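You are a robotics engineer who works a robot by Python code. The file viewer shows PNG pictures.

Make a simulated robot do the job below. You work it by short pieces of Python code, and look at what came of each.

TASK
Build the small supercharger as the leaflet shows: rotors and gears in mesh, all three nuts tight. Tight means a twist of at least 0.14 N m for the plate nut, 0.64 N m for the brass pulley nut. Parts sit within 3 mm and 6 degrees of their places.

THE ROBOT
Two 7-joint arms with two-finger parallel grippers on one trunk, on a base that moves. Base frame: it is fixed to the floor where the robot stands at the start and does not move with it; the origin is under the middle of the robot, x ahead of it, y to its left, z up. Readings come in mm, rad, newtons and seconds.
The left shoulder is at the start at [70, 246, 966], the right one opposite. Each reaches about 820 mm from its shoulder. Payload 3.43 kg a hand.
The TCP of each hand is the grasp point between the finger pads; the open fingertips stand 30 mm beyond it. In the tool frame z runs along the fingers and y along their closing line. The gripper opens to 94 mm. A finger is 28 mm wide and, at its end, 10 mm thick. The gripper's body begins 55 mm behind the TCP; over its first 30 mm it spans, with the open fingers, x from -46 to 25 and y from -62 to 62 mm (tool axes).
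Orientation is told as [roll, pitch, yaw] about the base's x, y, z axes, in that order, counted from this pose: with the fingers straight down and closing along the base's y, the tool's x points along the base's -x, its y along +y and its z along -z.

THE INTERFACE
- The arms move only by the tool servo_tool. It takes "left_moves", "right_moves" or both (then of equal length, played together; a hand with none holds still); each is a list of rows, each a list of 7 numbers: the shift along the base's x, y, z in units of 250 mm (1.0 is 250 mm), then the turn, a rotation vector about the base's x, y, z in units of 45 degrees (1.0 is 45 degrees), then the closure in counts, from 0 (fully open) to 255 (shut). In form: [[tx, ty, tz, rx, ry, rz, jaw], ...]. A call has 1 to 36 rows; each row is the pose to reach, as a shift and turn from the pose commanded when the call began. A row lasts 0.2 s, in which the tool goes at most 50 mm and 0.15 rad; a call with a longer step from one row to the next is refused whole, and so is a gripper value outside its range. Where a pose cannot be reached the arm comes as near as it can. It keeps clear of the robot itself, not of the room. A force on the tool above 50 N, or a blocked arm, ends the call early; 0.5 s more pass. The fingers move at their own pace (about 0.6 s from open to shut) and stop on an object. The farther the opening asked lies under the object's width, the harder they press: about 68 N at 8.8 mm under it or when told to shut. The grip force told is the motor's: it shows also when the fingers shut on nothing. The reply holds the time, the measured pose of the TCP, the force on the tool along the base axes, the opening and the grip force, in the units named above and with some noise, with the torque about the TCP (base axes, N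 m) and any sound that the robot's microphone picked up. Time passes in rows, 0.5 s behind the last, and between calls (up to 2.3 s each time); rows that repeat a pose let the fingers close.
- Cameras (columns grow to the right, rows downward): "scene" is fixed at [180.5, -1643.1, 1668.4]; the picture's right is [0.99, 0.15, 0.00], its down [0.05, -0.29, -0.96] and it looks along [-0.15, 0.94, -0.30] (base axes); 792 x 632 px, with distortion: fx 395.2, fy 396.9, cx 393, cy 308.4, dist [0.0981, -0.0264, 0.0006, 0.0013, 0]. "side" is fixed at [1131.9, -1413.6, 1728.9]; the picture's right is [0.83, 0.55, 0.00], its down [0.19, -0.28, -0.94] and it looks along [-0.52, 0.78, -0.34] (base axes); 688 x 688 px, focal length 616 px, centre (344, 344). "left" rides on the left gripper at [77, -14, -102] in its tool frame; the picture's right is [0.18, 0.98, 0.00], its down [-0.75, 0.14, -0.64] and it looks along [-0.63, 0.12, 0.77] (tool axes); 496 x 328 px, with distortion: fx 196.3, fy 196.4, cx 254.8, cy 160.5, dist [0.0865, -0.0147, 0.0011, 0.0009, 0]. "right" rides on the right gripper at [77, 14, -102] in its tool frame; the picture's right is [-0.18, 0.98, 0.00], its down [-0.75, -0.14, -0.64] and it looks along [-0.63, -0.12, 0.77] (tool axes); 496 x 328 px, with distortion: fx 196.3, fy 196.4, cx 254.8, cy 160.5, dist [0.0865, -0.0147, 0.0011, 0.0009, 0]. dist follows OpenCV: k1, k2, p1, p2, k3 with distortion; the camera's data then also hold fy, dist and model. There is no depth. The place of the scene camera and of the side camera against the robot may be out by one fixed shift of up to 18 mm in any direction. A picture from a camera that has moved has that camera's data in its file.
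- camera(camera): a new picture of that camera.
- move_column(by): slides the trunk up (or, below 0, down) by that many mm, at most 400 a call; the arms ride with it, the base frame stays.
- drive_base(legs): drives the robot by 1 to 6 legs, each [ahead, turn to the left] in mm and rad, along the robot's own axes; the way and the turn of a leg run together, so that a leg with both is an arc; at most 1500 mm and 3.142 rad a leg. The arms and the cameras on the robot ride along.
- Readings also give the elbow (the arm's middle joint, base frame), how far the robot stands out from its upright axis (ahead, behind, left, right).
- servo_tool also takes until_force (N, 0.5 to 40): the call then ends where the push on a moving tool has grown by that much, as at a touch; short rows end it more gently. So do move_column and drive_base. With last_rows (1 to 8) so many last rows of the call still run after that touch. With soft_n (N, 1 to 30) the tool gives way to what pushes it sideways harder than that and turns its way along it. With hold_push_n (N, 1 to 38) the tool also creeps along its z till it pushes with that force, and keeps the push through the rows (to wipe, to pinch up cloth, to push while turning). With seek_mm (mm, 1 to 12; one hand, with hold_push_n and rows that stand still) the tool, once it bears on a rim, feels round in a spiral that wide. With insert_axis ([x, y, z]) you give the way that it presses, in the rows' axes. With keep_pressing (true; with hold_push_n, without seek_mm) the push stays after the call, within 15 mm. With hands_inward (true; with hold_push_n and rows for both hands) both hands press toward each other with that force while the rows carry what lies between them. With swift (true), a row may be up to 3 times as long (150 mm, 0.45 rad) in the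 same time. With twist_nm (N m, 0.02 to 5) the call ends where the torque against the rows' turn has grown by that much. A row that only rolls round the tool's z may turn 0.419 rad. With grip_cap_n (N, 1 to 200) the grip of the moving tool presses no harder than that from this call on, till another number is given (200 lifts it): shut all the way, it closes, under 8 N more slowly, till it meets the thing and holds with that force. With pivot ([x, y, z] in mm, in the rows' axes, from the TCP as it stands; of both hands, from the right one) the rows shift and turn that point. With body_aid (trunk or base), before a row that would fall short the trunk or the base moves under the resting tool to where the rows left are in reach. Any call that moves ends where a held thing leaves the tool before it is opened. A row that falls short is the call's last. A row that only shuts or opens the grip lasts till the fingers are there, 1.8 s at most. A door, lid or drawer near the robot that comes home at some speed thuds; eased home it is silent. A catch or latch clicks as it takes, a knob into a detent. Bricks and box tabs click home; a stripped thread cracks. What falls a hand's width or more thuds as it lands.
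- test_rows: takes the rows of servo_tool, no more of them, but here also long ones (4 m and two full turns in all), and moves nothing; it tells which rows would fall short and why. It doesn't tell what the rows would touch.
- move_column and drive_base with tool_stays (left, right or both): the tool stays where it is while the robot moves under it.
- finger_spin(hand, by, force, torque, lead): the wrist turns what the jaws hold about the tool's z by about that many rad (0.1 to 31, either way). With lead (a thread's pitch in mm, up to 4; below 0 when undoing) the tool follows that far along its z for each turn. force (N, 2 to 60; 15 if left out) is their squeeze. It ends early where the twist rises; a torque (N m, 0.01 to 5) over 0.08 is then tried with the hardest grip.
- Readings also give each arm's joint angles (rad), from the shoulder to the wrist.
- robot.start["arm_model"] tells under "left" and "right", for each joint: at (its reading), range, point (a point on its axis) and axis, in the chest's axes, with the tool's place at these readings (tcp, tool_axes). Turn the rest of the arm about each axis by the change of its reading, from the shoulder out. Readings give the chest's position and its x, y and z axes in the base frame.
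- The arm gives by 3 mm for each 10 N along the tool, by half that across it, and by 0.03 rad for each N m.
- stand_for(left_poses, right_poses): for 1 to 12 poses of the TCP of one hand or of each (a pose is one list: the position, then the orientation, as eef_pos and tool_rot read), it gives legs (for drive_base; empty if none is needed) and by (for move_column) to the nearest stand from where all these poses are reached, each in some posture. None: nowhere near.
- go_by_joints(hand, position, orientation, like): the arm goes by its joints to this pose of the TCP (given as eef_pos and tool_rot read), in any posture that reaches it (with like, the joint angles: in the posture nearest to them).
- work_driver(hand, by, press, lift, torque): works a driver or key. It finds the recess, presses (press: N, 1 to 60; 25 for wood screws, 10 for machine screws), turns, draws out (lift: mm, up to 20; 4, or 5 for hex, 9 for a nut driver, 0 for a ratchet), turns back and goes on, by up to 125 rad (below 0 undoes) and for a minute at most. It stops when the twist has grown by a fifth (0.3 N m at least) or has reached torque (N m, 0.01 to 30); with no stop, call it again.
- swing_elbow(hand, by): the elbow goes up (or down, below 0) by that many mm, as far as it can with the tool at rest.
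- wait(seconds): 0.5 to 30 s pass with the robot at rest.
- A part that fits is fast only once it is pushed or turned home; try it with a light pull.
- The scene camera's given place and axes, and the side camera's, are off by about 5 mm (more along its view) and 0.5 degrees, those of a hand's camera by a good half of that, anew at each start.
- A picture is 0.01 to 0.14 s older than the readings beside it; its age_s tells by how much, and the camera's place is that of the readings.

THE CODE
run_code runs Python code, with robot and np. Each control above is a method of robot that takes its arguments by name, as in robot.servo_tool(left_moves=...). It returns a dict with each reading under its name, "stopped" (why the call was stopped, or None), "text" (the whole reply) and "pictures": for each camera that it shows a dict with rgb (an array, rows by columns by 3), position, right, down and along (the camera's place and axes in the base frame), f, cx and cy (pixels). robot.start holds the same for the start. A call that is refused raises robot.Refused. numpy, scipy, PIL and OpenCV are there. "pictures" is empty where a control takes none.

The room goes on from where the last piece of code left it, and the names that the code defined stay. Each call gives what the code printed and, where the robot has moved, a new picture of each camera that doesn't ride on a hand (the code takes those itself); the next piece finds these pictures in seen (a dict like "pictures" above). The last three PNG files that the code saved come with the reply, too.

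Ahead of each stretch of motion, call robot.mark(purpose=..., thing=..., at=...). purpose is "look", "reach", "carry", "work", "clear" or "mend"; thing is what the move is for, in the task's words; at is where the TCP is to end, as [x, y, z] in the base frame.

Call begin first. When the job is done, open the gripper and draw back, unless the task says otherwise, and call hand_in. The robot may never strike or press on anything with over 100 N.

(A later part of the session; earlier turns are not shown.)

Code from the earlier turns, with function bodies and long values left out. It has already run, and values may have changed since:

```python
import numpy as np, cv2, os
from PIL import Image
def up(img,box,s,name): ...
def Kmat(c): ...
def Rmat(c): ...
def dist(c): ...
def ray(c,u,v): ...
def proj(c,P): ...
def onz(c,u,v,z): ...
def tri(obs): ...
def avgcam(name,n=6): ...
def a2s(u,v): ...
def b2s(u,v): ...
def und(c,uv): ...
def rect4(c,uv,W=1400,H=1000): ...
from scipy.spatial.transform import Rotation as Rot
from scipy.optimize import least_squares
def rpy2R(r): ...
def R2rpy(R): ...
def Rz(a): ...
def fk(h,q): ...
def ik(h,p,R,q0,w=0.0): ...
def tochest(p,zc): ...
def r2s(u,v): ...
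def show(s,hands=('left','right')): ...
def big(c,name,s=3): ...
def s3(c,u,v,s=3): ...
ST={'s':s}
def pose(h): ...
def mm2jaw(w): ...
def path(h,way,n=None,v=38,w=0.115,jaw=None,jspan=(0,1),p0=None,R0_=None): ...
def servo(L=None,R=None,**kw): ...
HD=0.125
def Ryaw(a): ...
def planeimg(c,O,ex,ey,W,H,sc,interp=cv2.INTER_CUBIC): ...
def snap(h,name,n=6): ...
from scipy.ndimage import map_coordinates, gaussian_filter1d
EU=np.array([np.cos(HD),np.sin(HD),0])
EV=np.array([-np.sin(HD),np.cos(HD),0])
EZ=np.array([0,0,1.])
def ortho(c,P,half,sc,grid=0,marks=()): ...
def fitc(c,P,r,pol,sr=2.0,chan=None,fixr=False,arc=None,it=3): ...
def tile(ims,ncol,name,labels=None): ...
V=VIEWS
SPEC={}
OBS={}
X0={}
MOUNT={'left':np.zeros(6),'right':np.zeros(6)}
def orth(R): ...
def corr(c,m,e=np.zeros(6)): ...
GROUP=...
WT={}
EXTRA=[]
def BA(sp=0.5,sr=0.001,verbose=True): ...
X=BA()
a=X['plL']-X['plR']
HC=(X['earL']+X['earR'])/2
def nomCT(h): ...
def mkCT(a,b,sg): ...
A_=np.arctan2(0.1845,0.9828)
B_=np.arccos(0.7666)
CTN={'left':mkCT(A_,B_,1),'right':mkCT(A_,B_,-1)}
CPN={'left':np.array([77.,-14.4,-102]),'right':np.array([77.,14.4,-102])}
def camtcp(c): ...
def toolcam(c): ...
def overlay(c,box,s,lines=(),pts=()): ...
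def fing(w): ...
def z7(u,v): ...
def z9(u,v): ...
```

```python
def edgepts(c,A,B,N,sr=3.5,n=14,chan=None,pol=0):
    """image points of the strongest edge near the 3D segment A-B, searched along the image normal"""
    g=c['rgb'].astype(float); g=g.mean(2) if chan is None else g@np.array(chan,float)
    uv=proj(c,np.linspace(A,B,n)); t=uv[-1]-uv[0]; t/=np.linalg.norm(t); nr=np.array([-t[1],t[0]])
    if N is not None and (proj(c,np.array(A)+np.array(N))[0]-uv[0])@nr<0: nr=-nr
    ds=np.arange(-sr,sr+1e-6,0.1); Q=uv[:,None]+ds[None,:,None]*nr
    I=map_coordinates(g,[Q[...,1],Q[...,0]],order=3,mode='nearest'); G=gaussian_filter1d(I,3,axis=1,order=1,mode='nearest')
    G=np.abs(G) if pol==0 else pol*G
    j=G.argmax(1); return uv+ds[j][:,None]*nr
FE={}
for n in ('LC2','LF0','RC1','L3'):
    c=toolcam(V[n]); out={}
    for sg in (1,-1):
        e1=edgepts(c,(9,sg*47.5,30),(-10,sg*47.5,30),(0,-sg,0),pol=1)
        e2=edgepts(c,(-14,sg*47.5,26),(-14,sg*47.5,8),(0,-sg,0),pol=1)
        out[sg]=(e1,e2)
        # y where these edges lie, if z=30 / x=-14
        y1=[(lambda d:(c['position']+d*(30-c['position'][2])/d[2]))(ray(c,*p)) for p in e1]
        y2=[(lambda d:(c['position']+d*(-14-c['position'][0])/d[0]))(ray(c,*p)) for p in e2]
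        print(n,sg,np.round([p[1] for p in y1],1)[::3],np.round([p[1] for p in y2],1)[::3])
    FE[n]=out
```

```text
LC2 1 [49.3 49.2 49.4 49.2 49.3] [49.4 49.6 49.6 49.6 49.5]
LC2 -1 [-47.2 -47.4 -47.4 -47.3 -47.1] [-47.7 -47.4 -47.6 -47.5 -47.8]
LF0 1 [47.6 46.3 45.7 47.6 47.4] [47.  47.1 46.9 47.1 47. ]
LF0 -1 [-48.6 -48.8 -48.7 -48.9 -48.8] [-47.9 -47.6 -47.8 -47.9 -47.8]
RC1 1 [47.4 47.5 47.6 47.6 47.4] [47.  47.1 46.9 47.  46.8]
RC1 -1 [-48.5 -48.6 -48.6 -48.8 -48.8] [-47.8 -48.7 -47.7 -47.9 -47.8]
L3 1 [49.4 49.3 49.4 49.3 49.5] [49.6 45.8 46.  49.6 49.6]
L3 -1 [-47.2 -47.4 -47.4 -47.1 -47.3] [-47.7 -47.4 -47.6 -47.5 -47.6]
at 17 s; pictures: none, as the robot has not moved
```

```python
def fingres(m,e,X):
    r=[];gs=[]
    for n,op in (('LC2',94.1),('RC1',94.3)):
        h=V[n]['hand']; d=dict(V[n]); d['p_raw']=CPN[h]; d['R_raw']=CTN[h]; c=corr(d,m[h]); ys={}
        for sg in (1,-1):
            D1=FR[n][sg][0]@Rmat(c); D2=FR[n][sg][1]@Rmat(c); o=c['position']
            ys[sg]=(np.median(o[1]+D1[:,1]*(30-o[2])/D1[:,2]),np.median(o[1]+D2[:,1]*(-14-o[0])/D2[:,0]))
        for k in (0,1):
            r.append((ys[1][k]+ys[-1][k])/2/0.15); gs.append(ys[1][k]-ys[-1][k]-op)
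    gs=np.array(gs); ST['gs']=gs
    return np.r_[r,(gs-gs.mean())/0.4,(gs.mean()-0.7)/0.8]
FR={n:{sg:[np.c_[und(V[n],e),np.ones(len(e))] for e in FE[n][sg]] for sg in (1,-1)} for n in FE}
EXTRA[:]=[fingres]
X=BA(sp=0.7); print(ST['gs'])
HC=(X['earL']+X['earR'])/2; print(HC)
def z7(u,v): return (V['L3'],205+(u+.5)/7-.5,30+(v+.5)/7-.5)
def z9(u,v): return (V['LC2'],175+(u+.5)/9-.5,118+(v+.5)/9-.5)
pS=tri([z7(143,1055),z9(992,590)]); pL=tri([z7(205,543),s3(V['R3'],1422,634),s3(V['RC1'],1242,423)]); print(pS,pL)
ims=[];lb=[]
for P in (pL[0],pS[0]):
    for n in ('L3','LC2','RC1'):
        ims.append(ortho(V[n],[P[0],P[1],931],(42,30),6,grid=10)); lb.append(n)
tile(ims,3,'a.png',lb)
```

```text
cost 20.56672106990691 91
L [ 1.3226  2.027   2.1059 -0.0058 -0.0014  0.0015] [0.3201 0.528  0.9888 0.0021 0.0018 0.0018]
R [-1.653   0.5648  3.0609  0.0029  0.0017  0.0009] [0.3391 0.5335 1.0367 0.0022 0.002  0.0018]
L3 [-0.3127 -0.9704 -0.4716  0.0004  0.0001 -0.0004] rms 0.05 []
LC1 [-0.2743  1.1382 -0.0834 -0.0001  0.0001 -0.0001] rms 0.1 []
LC2 [-0.3851  0.1087  1.2928 -0.0003 -0.0002  0.0002] rms 0.11 []
R3 [ 1.2259 -0.0272 -0.1418 -0.0007  0.      0.0005] rms 0.17 []
RC1 [ 0.0234 -0.168  -0.2841  0.0008  0.0002 -0.0004] rms 0.1 []
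b_fL [737.59 145.68 861.27]
b_nL [636.05 133.17 861.27]
b_nR [655.56 -23.31 861.27]
earL [688.52 124.64 933.38]
earR [704.29  -2.31 933.38]
flL [693.96  83.13 871.57]
flR [699.58  39.35 871.57]
pinA [645.15 231.13 882.21]
pinB [714.36 239.54 882.19]
plF [711.38 355.01 884.77]
plL [657.87 412.69 884.77]
plN [620.13 343.54 884.78]
plR [673.76 285.88 884.76]
plS1 [668.49 327.5  884.77]
plS2 [663.11 371.01 884.76]
tL_fL [844.19 470.19 859.17]
tL_fR [875.43 226.39 859.17]
tL_nL [581.47 438.08 859.17]
tL_nR [611.25 193.88 859.17]
tR_fL [909.03 -55.02 859.17]
tR_fR [ 940.38 -298.63  859.18]
tR_nL [646.18 -87.77 859.18]
[1.51542512 1.81557043 1.23352748 1.05446299]
[696.40451465  61.1623505  933.38236575]
(array([801.1392242 , 396.23216862, 958.83155366]), [0.3, 0.3]) (array([816.78191692, 268.31794551, 989.43947842]), [0.6, 0.9, 1.4])
at 17 s; pictures: a.png
```

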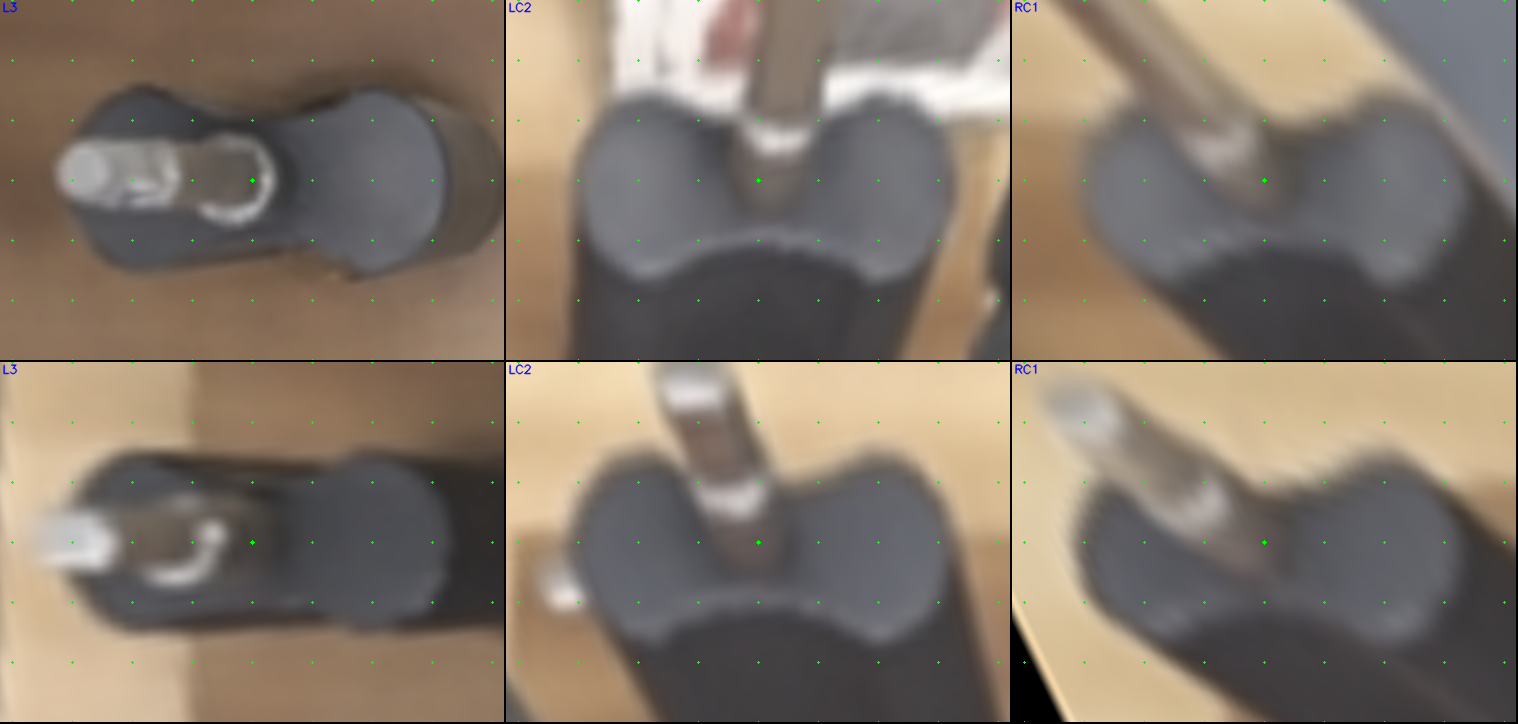

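```python
def getcam(h,n=1):
    c=avgcam(h,n); c['hand']=h; c['p_raw']=c['position'].copy(); c['R_raw']=Rmat(c).copy(); c['s']=ST['s']
    c['tp'],c['tR']=camtcp(c); c.update(corr(c,MOUNT[h])); return c
def snap(h,name,n=6):
    V[name]=getcam(h,n); return V[name]
def pose(h):
    c=getcam(h); return c['tp'],c['tR']
def show(s,hands=('left','right')):
    print('t',s['t'],'stopped:',s['stopped'],[l for l in s['text'].split('\n') if not l.startswith(('left_','right_','t:','trunk','robot x','stands','chest'))])
    for h in hands:
        p,R=pose(h)
        print(h,'cam',p.round(1),R2rpy(R).round(3),'read',(np.array(s[h+'_eef_pos'])-p).round(1),'F',s[h+'_wrist_force'],'T',s[h+'_ft_torque'],'open',s[h+'_opening'],'g',s[h+'_gripper_force'],'q',np.round(s[h+'_joint angles'],2))
def B(u,v,z): return np.array([HC[0],HC[1],0])+EU*u+EV*v+EZ*z
def toB(p): q=np.array(p,float)-[HC[0],HC[1],0]; return np.array([q@EU,q@EV,q[2]])
ROTL=np.array([816.9,267.3]); ROTS=np.array([801.0,396.5])
YL=Ryaw(HD+np.pi/2)
# right hand: wait to the right of the housing, leaning so that its camera sees the housing
Robs=Rot.from_rotvec(EU*0.75).as_matrix()@Ryaw(HD-np.pi/2+0.0)
for yawo in (0,-0.5,-0.8):
    Ro=Rz(yawo)@Robs; cam=B(0,0,945)+Rz(yawo)@(-EV*205+EZ*165); tp=cam-Ro@CPN['right']
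    rr=path('right',[(tp,Ro)]); print(yawo,toB(tp).round(),toB(cam).round(),len(rr),robot.test_rows(right_moves=rr)['text'])
    d=dict(V['R3']); d['p_raw']=cam; d['R_raw']=CTN['right']@Ro.T; d=corr(d,MOUNT['right']); print(proj(d,[B(0,64,933),B(0,-64,933),B(0,22,1000),B(0,22,1050)]).round())
```

```text
0 [ -14. -192.  983.] [  -0. -205. 1110.] 19 every row is in reach
[[ 241. -139.]
 [ 261.   10.]
 [ 228. -246.]
 [ 238.  -37.]]
-0.5 [-105. -161.  983.] [ -98. -180. 1110.] 23 right hand would fall short: row 17, 18, 19, 20, 21, 22, 23 (row 17: joint 4 at its end (1 is at the shoulder); short by 5.0 mm and 0.052 rad; the last pose is in reach with the trunk moved by -250.0 mm; with body_aid the robot looks for a place from which the rows are in reach)
[[ 209. -119.]
 [ 295.   -8.]
 [ 210. -235.]
 [ 218. -104.]]
-0.8 [-148. -123.  983.] [-147. -143. 1110.] 26 right hand would fall short: row 16, 17, 18, 19, 20, 21, 22, 23, 24, 25, 26 (row 16: joint 4 at its end (1 is at the shoulder); short by 10.0 mm and 0.105 rad; the last pose is in reach with the trunk moved by -300.0 mm; with body_aid the robot looks for a place from which the rows are in reach)
[[ 194. -101.]
 [ 312.  -27.]
 [ 202. -226.]
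 [ 204. -148.]]
at 17 s; pictures: scene, side
```

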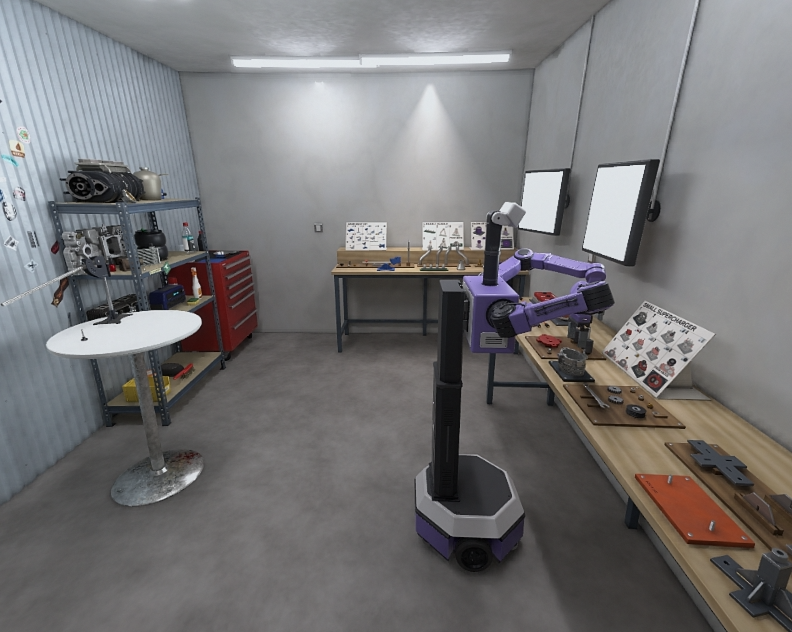

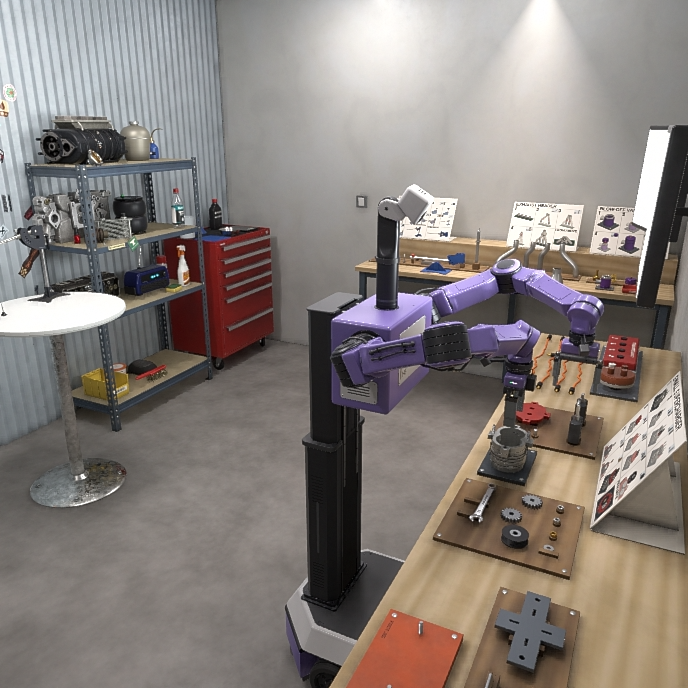

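```python
rr=path('right',[((825,-172,1005),Ryaw(HD))],n=11)
ll=path('left',[((*ROTL,1025),YL),((*ROTL,978),YL)],n=11,jaw=mm2jaw(30))
robot.mark(purpose='reach',thing='long-shaft rotor',at=[*ROTL,978])
s=servo(ll,rr); show(s)
c=snap('left','L4'); big(snap('right','R4'),'b.png')
ax=[(*ROTL,z) for z in (931,942,973,989)]
p,R=c['tp'],c['tR']
Image.fromarray(overlay(c,(170,30,340,200),6,[ax]+[[p+R@np.array(q) for q in L] for L in fing(s['left_opening'])],ax)).save('a.png')
```

```text
t 20.2 stopped: None ["left joints allow a turn about the tool's z of: [1.745, -4.363]", "right joints allow a turn about the tool's z of: [2.967, -4.887]"]
left cam [817.1 265.9 978. ] [-0.003  0.001  1.698] read [-1.   0.3  0.5] F [0.8, -0.8, 0.1] T [-0.02, 0.0, 0.02] open 29.9 g 0.1 q [ 1.9   0.62  1.12  1.51  1.38  1.6  -1.25]
right cam [ 825.5 -172.5 1004.5] [ 0.003 -0.002  0.126] read [ 1.5 -1.3  0.7] F [0.7, -0.2, 0.6] T [-0.03, -0.02, -0.02] open 94.3 g 0.0 q [ 1.97  0.92  1.16  1.73 -0.82 -1.74  1.28]
at 20 s; pictures: scene, side, b.png, a.png
```

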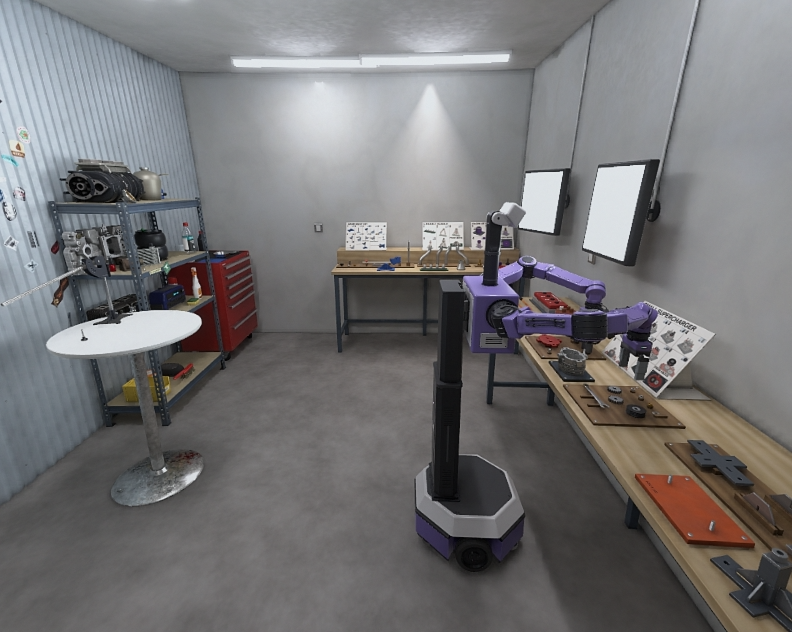

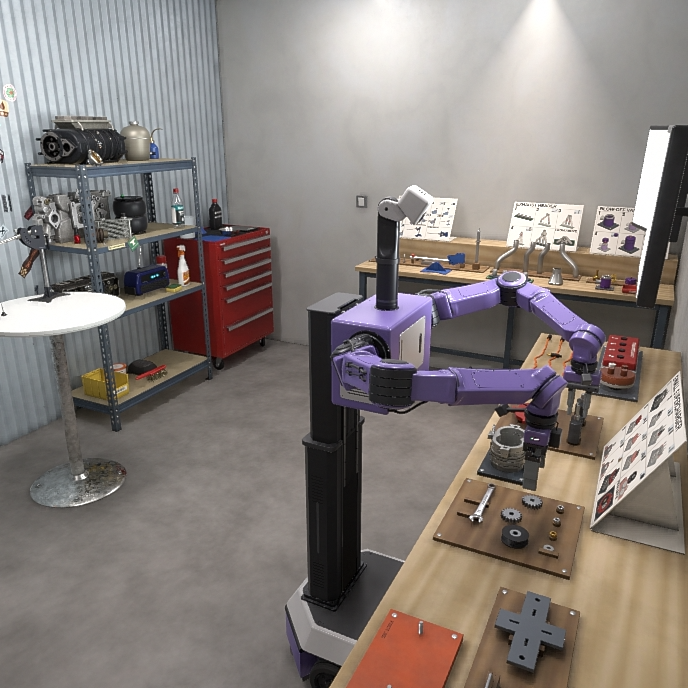

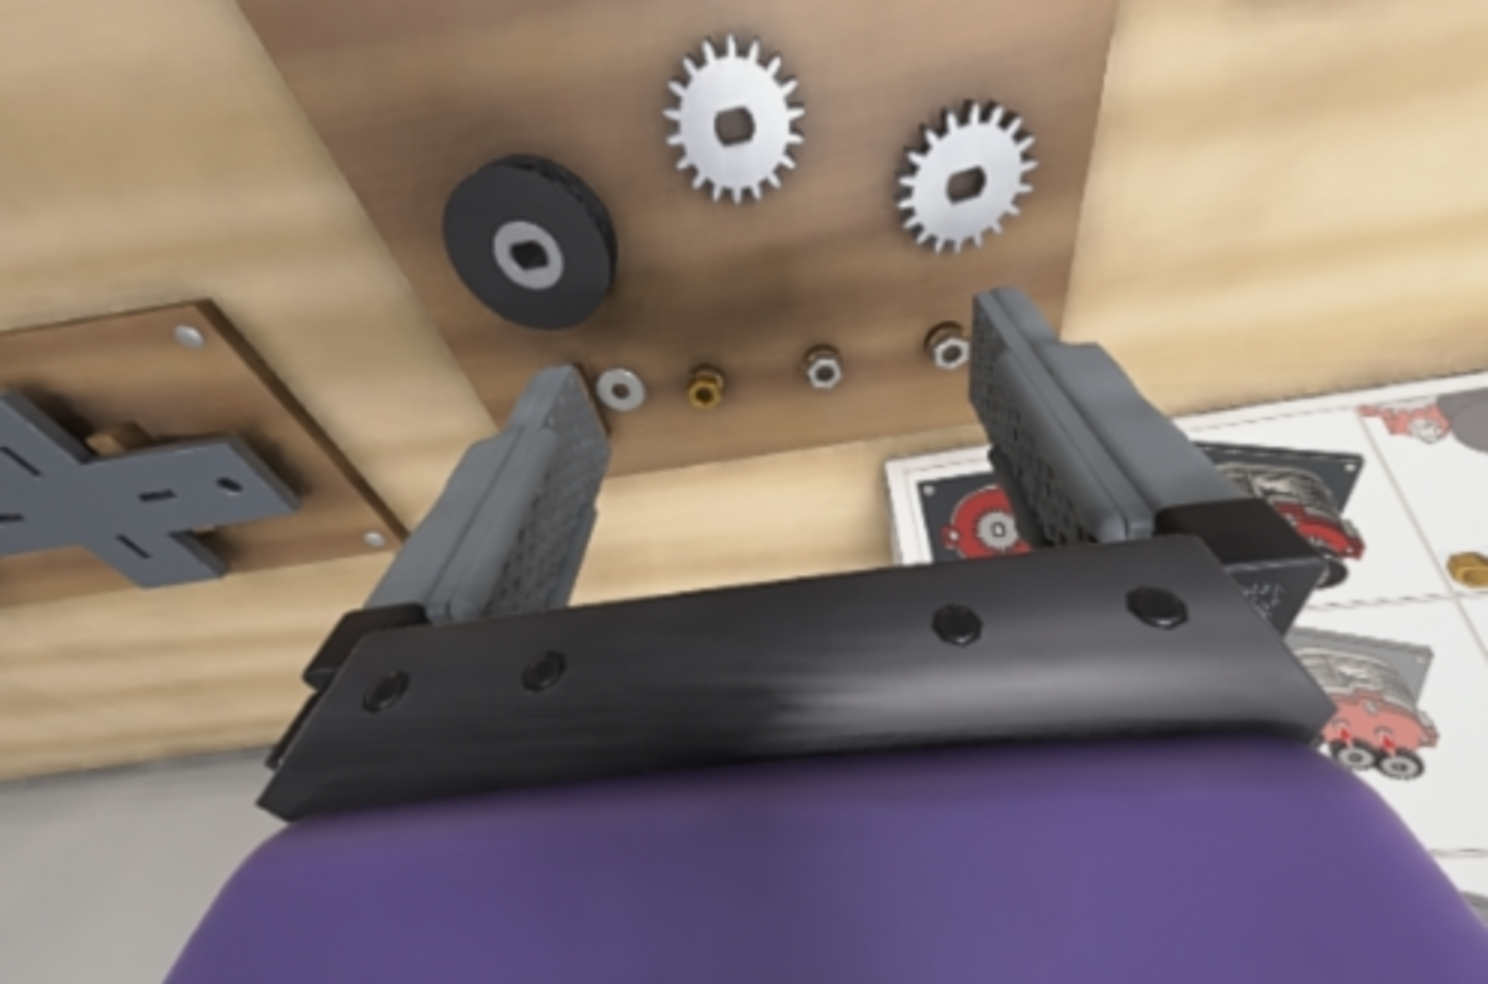

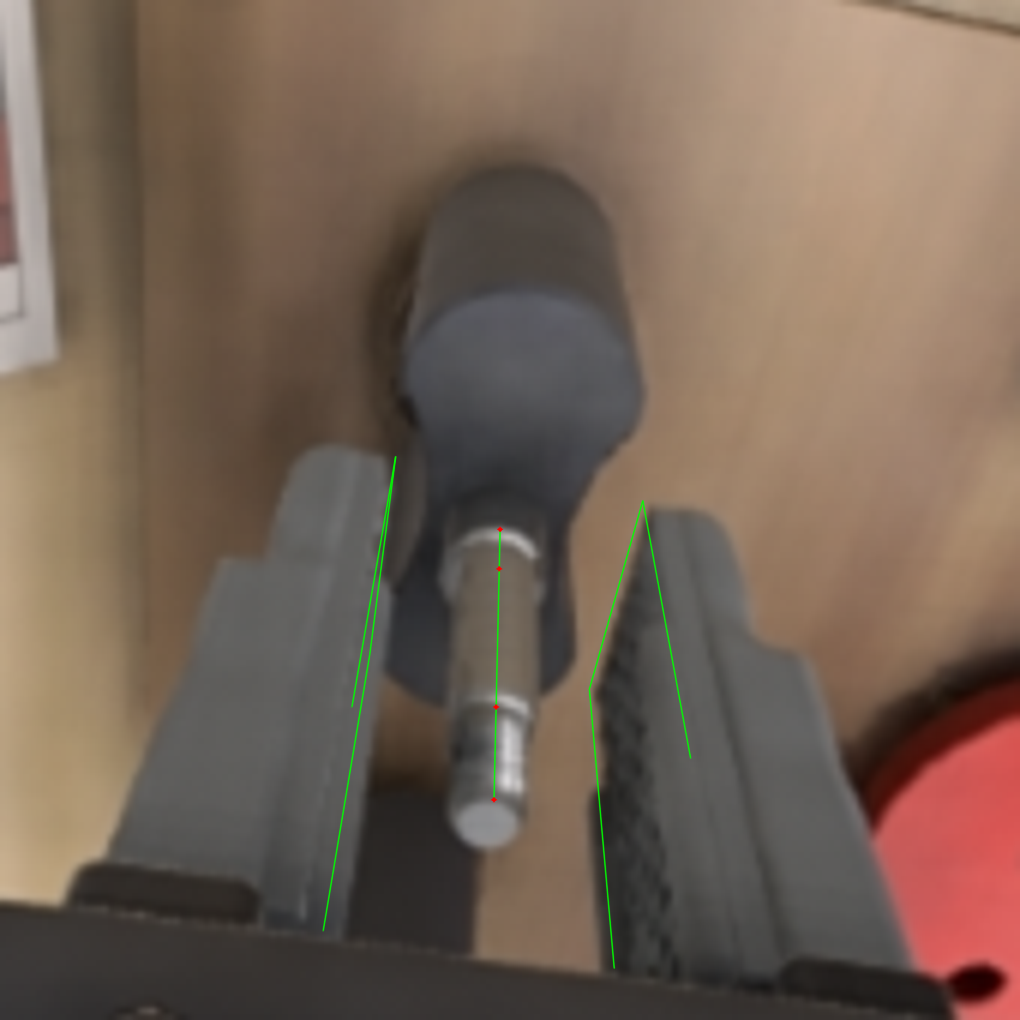

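```python
def zz(n,box,s,u,v): return (V[n],box[0]+(u+.5)/s-.5,box[1]+(v+.5)/s-.5)
print(tri([zz('L4',(170,30),6,487,823),z7(205,543),s3(V['R3'],1422,634)]), 'shoulder',tri([zz('L4',(170,30),6,492,575),z9(266,420)]))
robot.mark(purpose='reach',thing='long-shaft rotor',at=[817.3,267.3,978])
s=servo(path('left',[((817.3,267.3,978),YL)],n=3,jaw=255,jspan=(0.2,1))+[]); show(s,['left'])
c=snap('left','L5')
p,R=c['tp'],c['tR']; ax=[p+R@np.array([0,0,z]) for z in (47,36,5,-13)]
Image.fromarray(overlay(c,(170,30,340,200),6,[ax],ax)).save('a.png')
```

```text
(array([817.01488425, 268.71202696, 990.45778319]), [0.5, 0.2, 0.3]) shoulder (array([816.99481333, 267.37515691, 941.99388157]), [1.1, 1.1])
t 21.7 stopped: None ["left joints allow a turn about the tool's z of: [1.745, -4.363]"]
left cam [816.5 268.4 977.5] [0.001 0.008 1.696] read [-0.1 -0.6  1. ] F [0.3, -0.8, 0.1] T [-0.12, -0.16, -0.04] open 8.5 g 67.7 q [ 1.9   0.63  1.12  1.5   1.39  1.6  -1.26]
at 22 s; pictures: scene, side, a.png
```

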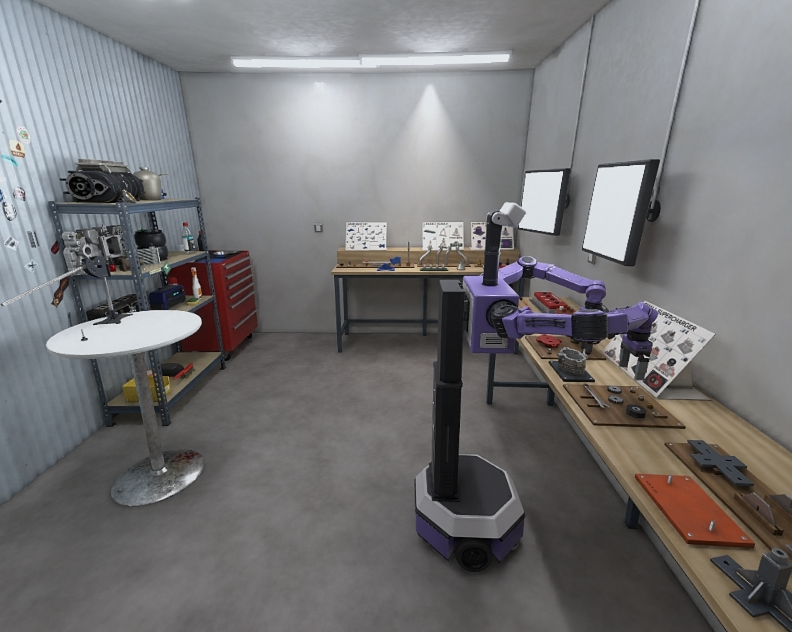

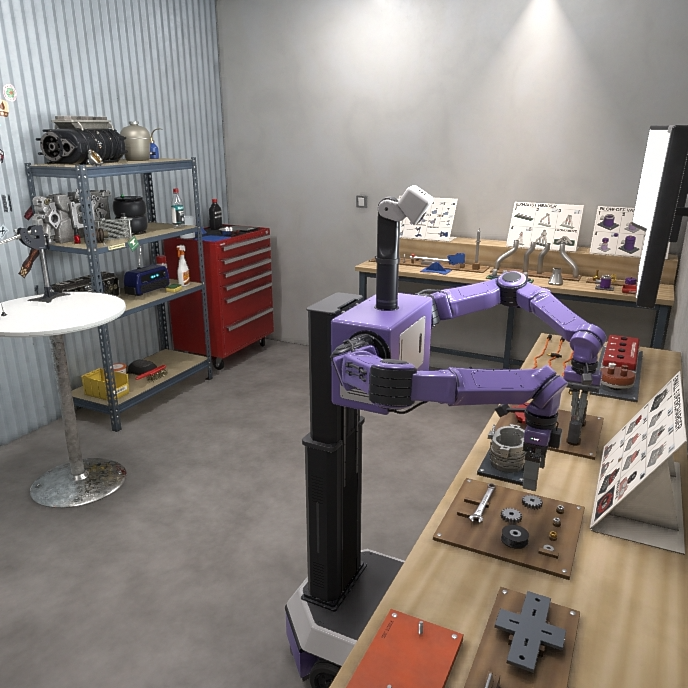

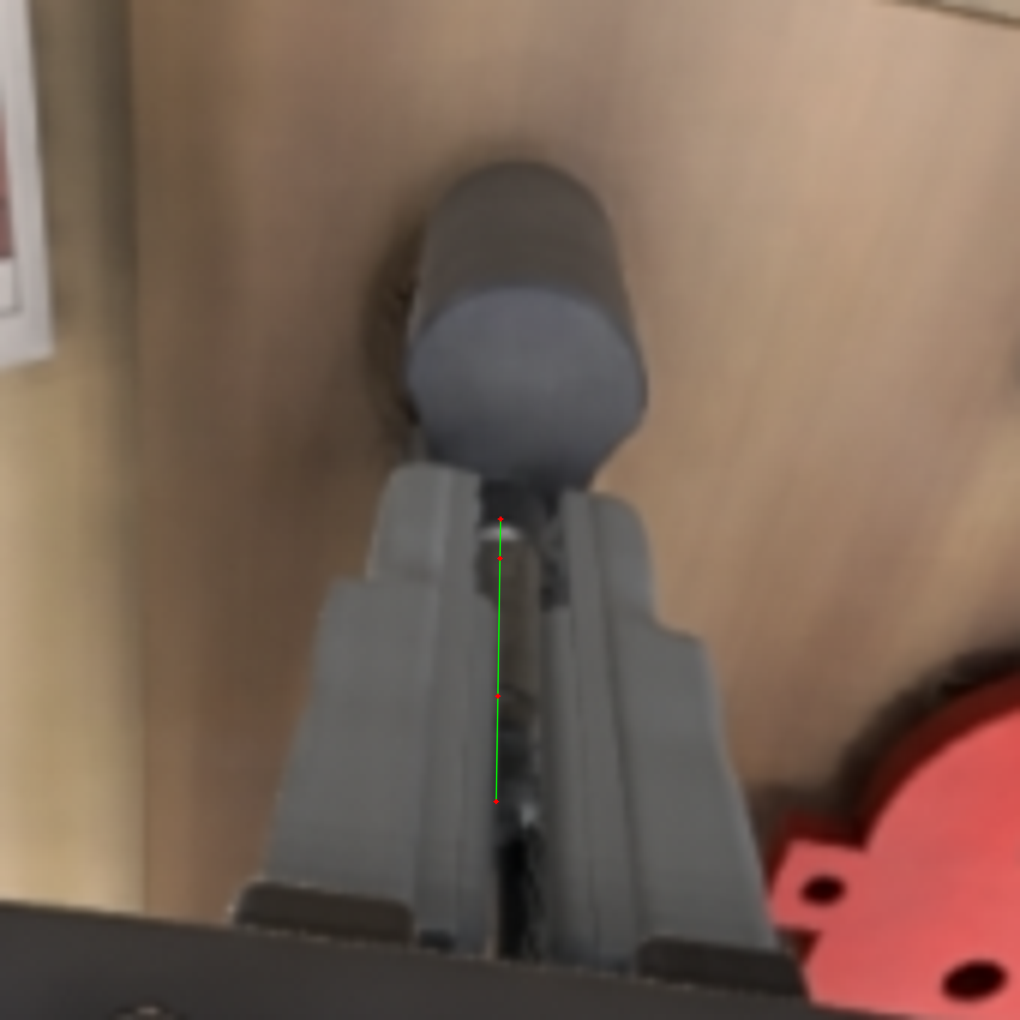

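```python
G1=V['L5']; offL=np.r_[ROTL[0]+0.1,ROTL[1]+0.5,931]-G1['tp']; inh=G1['tR'].T@offL; print('rotor top centre in tool',inh)
robot.mark(purpose='carry',thing='long-shaft rotor',at=list(B(0,22,1052)))
p,_=pose('left')
s=servo(path('left',[((p[0],p[1],1015),YL),(B(115,160,1078),YL),(B(10,35,1086),YL),(B(0,22,1052),YL)])); show(s,['left'])
c=snap('left','L6')
def circ(P,r,n=48): return [np.array(P,float)+r*(EU*np.cos(t)+EV*np.sin(t)) for t in np.linspace(0,2*np.pi,n)]
ZT=HC[2]
HL=[circ(B(0,22,ZT),33.5),circ(B(0,-22,ZT),33.5),circ(B(0,64,ZT),5),circ(B(0,-64,ZT),5),circ(B(46,0,ZT),4),circ(B(-46,0,ZT),4),circ(B(0,22,871.6),7.5),circ(B(0,-22,871.6),7.5)]
Image.fromarray(overlay(c,(150,0,360,170),7,HL)).save('a.png')
up(c['rgb'],(150,0,360,170),7,'b.png')
```

```text
rotor top centre in tool [ 0.31648011 -0.50075869 46.53638904]
t 24.5 stopped: None ["left joints allow a turn about the tool's z of: [2.269, -4.363]"]
left cam [ 694.3   81.3 1052.8] [0.001 0.002 1.695] read [-0.8  1.   1.3] F [0.3, 0.1, -3.8] T [0.04, 0.03, 0.02] open 8.5 g 67.6 q [ 2.05  0.4   1.32  1.84  1.47  1.69 -0.73]
at 25 s; pictures: scene, side, a.png, b.png
```

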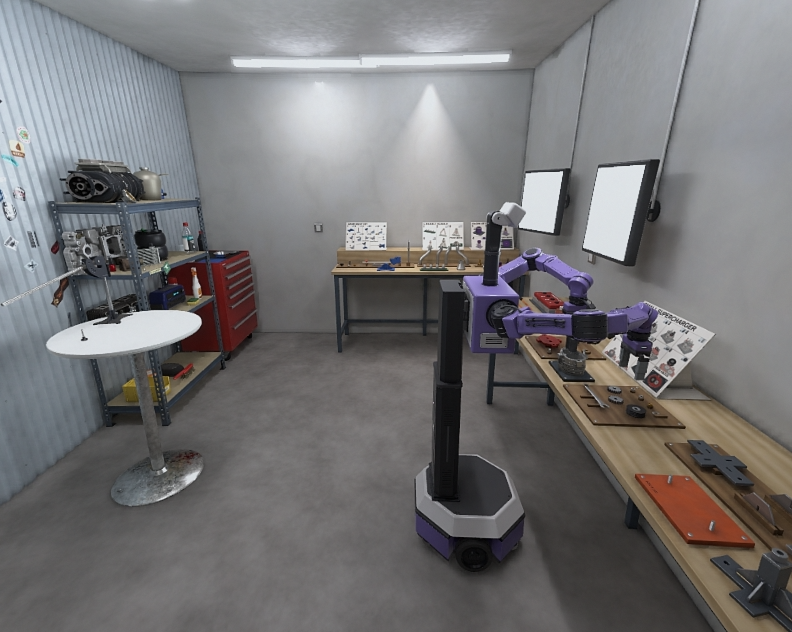

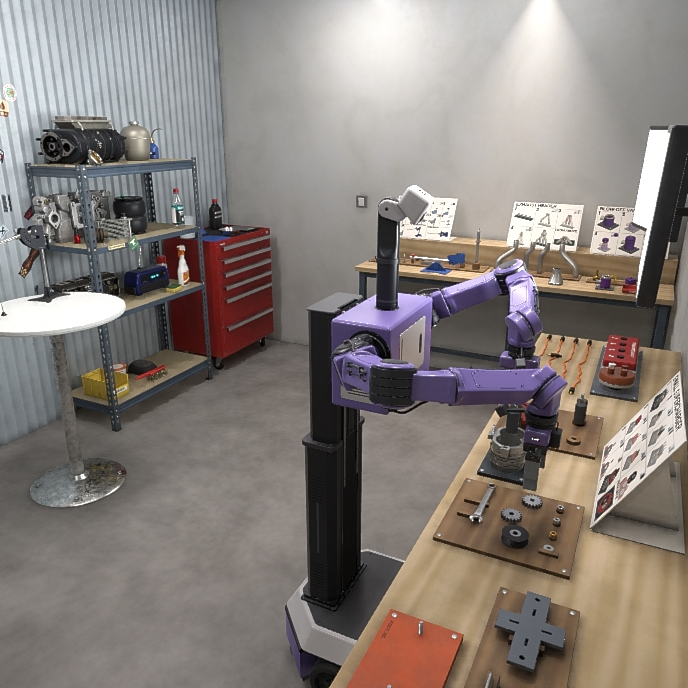

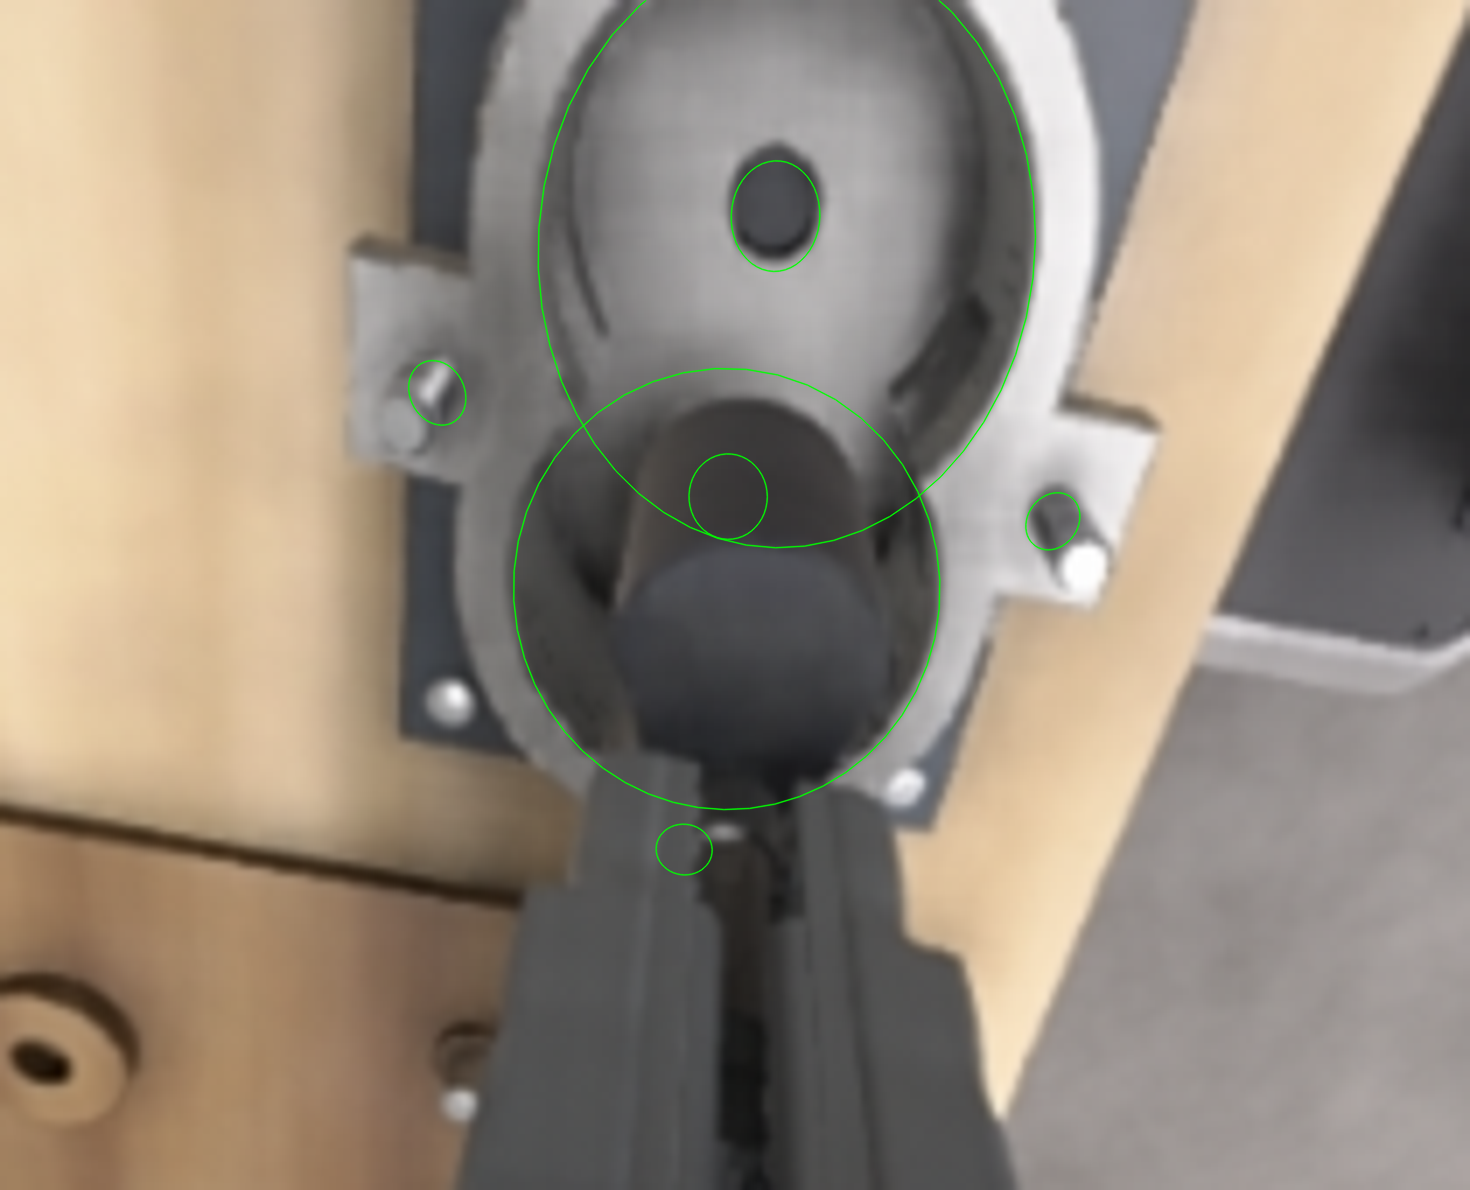

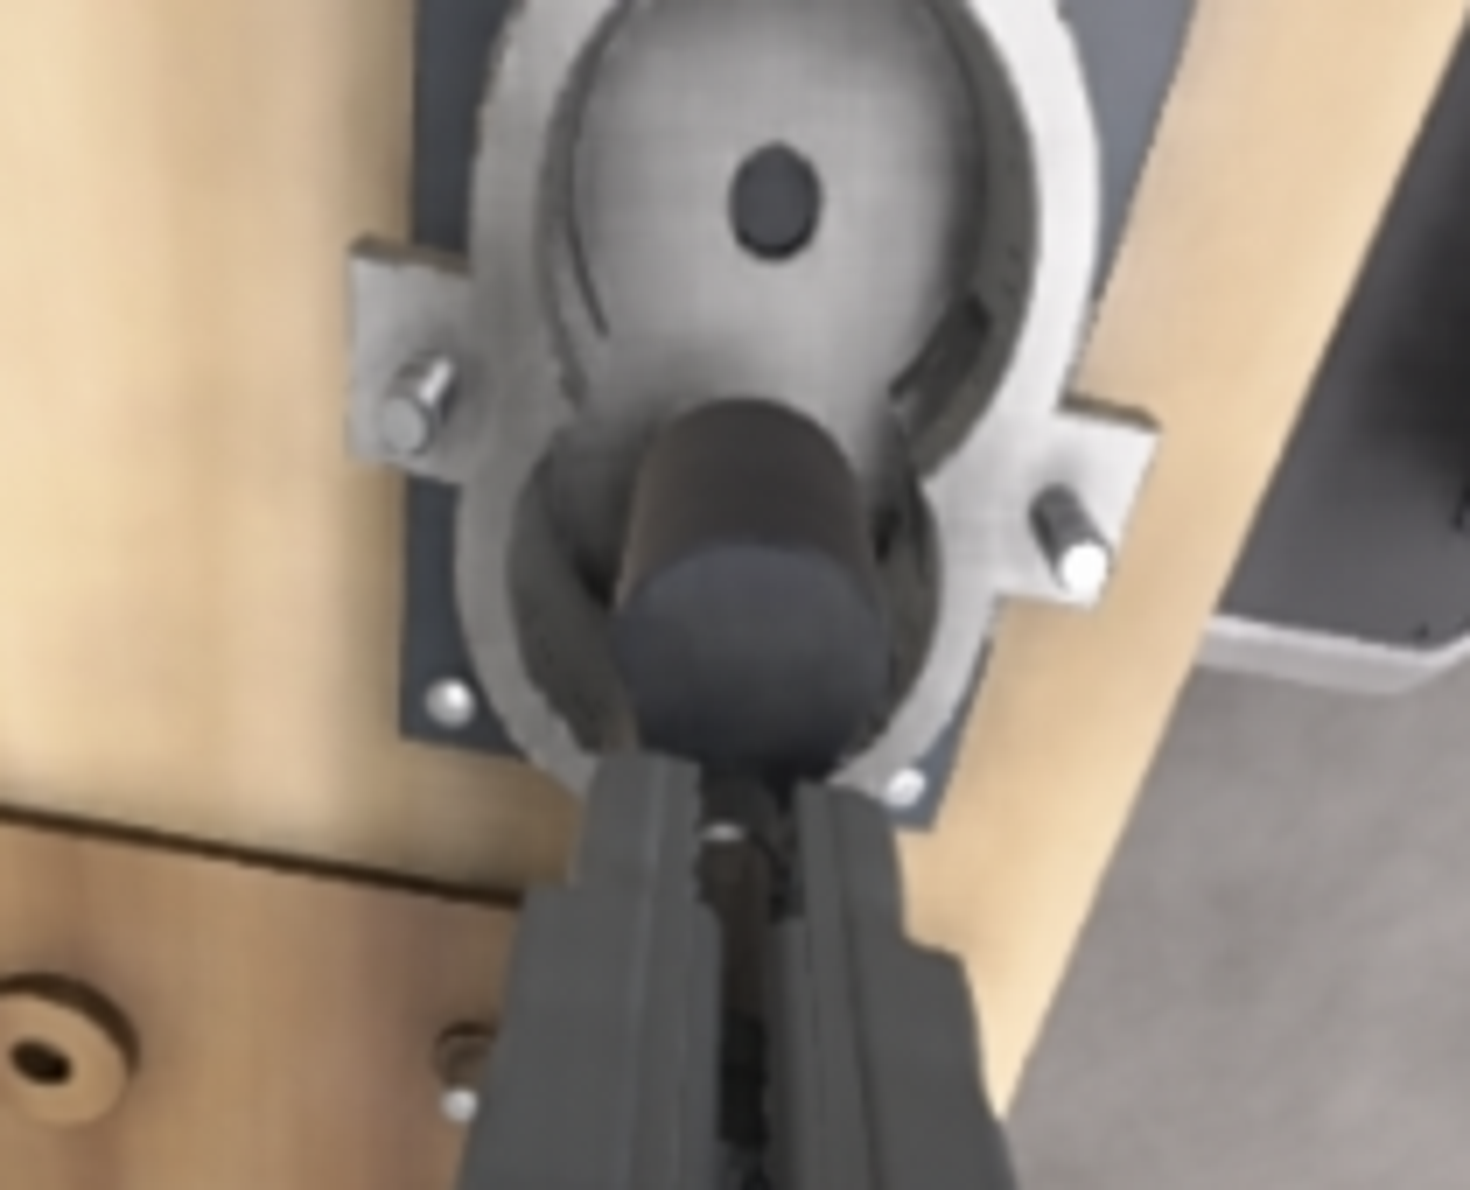

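```python
def addobs(n,keys,showims=True,shift=(0,0)):
    ims=[];lb=[]
    for k in keys:
        r,pol,ch=SPEC[k]; uv=proj(V[n],X0[k])[0]+shift
        q,r2,res=fitc(V[n],onz(V[n],*uv,X0[k][2]),r,pol,chan=ch,sr=2.5); OBS[k,n]=proj(V[n],q)[0]
        ims.append(ortho(V[n],q,10,6,marks=[(q,r2)])); lb.append(k+' '+n); print(n,k,(toB(q)-toB(X0[k]))[:2].round(2),round(r2,2),round(res,2))
    return ims,lb
def newfeat(k,spec,d):
    p,e=tri([(V[n],*uv) for n,uv in d.items()]); X0[k]=p; SPEC[k]=spec; ims=[];lb=[]
    for n,uv in d.items():
        q,r,res=fitc(V[n],onz(V[n],*uv,p[2]),spec[0],spec[1],chan=spec[2]); OBS[k,n]=proj(V[n],q)[0]
        ims.append(ortho(V[n],q,max(10,spec[0]*1.4),60/max(10,spec[0]*1.4),marks=[(q,r)])); lb.append(k+' '+n)
    print(k,p.round(1),e); return ims,lb
for k in ('flL','flR'): SPEC[k]=(7.5,-1,None)
for k in ('plR','plL','earL','earR'): SPEC[k]=(5,)+SPEC[k][1:]
for k in ('plS1','plS2'): SPEC[k]=(7,)+SPEC[k][1:]
for k in ('pinA','pinB'): SPEC[k]=(4.3,)+SPEC[k][1:]
for n in ('L4','L5','L6','R4'):
    print(n,{k:proj(V[n],X0[k])[0].round().tolist() for k in X0 if (lambda u:0<u[0]<496 and 0<u[1]<215)(proj(V[n],X0[k])[0])})
big(V['L5'],'a.png',2);big(V['L6'],'b.png',2)
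```

```text
L4 {'tL_nR': [470.0, 76.0], 'tL_fR': [205.0, 21.0], 'tL_fL': [202.0, 196.0], 'pinA': [423.0, 110.0], 'pinB': [358.0, 99.0], 'plR': [364.0, 146.0], 'plN': [370.0, 188.0], 'plF': [307.0, 178.0], 'plL': [320.0, 211.0], 'plS1': [346.0, 172.0], 'plS2': [332.0, 193.0]}
L5 {'tL_nR': [470.0, 73.0], 'tL_fR': [204.0, 18.0], 'tL_fL': [201.0, 197.0], 'pinA': [424.0, 108.0], 'pinB': [359.0, 97.0], 'plR': [364.0, 145.0], 'plN': [371.0, 187.0], 'plF': [307.0, 178.0], 'plL': [321.0, 210.0], 'plS1': [347.0, 171.0], 'plS2': [332.0, 193.0]}
L6 {'tL_nR': [278.0, 145.0], 'tL_fR': [119.0, 120.0], 'tL_fL': [144.0, 211.0], 'b_nL': [278.0, 113.0], 'b_fL': [214.0, 101.0], 'pinA': [254.0, 164.0], 'pinB': [216.0, 158.0], 'earL': [247.0, 121.0], 'flL': [253.0, 71.0], 'flR': [260.0, 30.0], 'plR': [232.0, 182.0], 'plN': [249.0, 205.0], 'plF': [207.0, 200.0], 'plS1': [229.0, 196.0], 'plS2': [227.0, 209.0]}
R4 {'tR_fL': [342.0, 131.0], 'tR_fR': [181.0, 156.0], 'pinB': [277.0, 153.0]}
at 25 s; pictures: a.png, b.png
```

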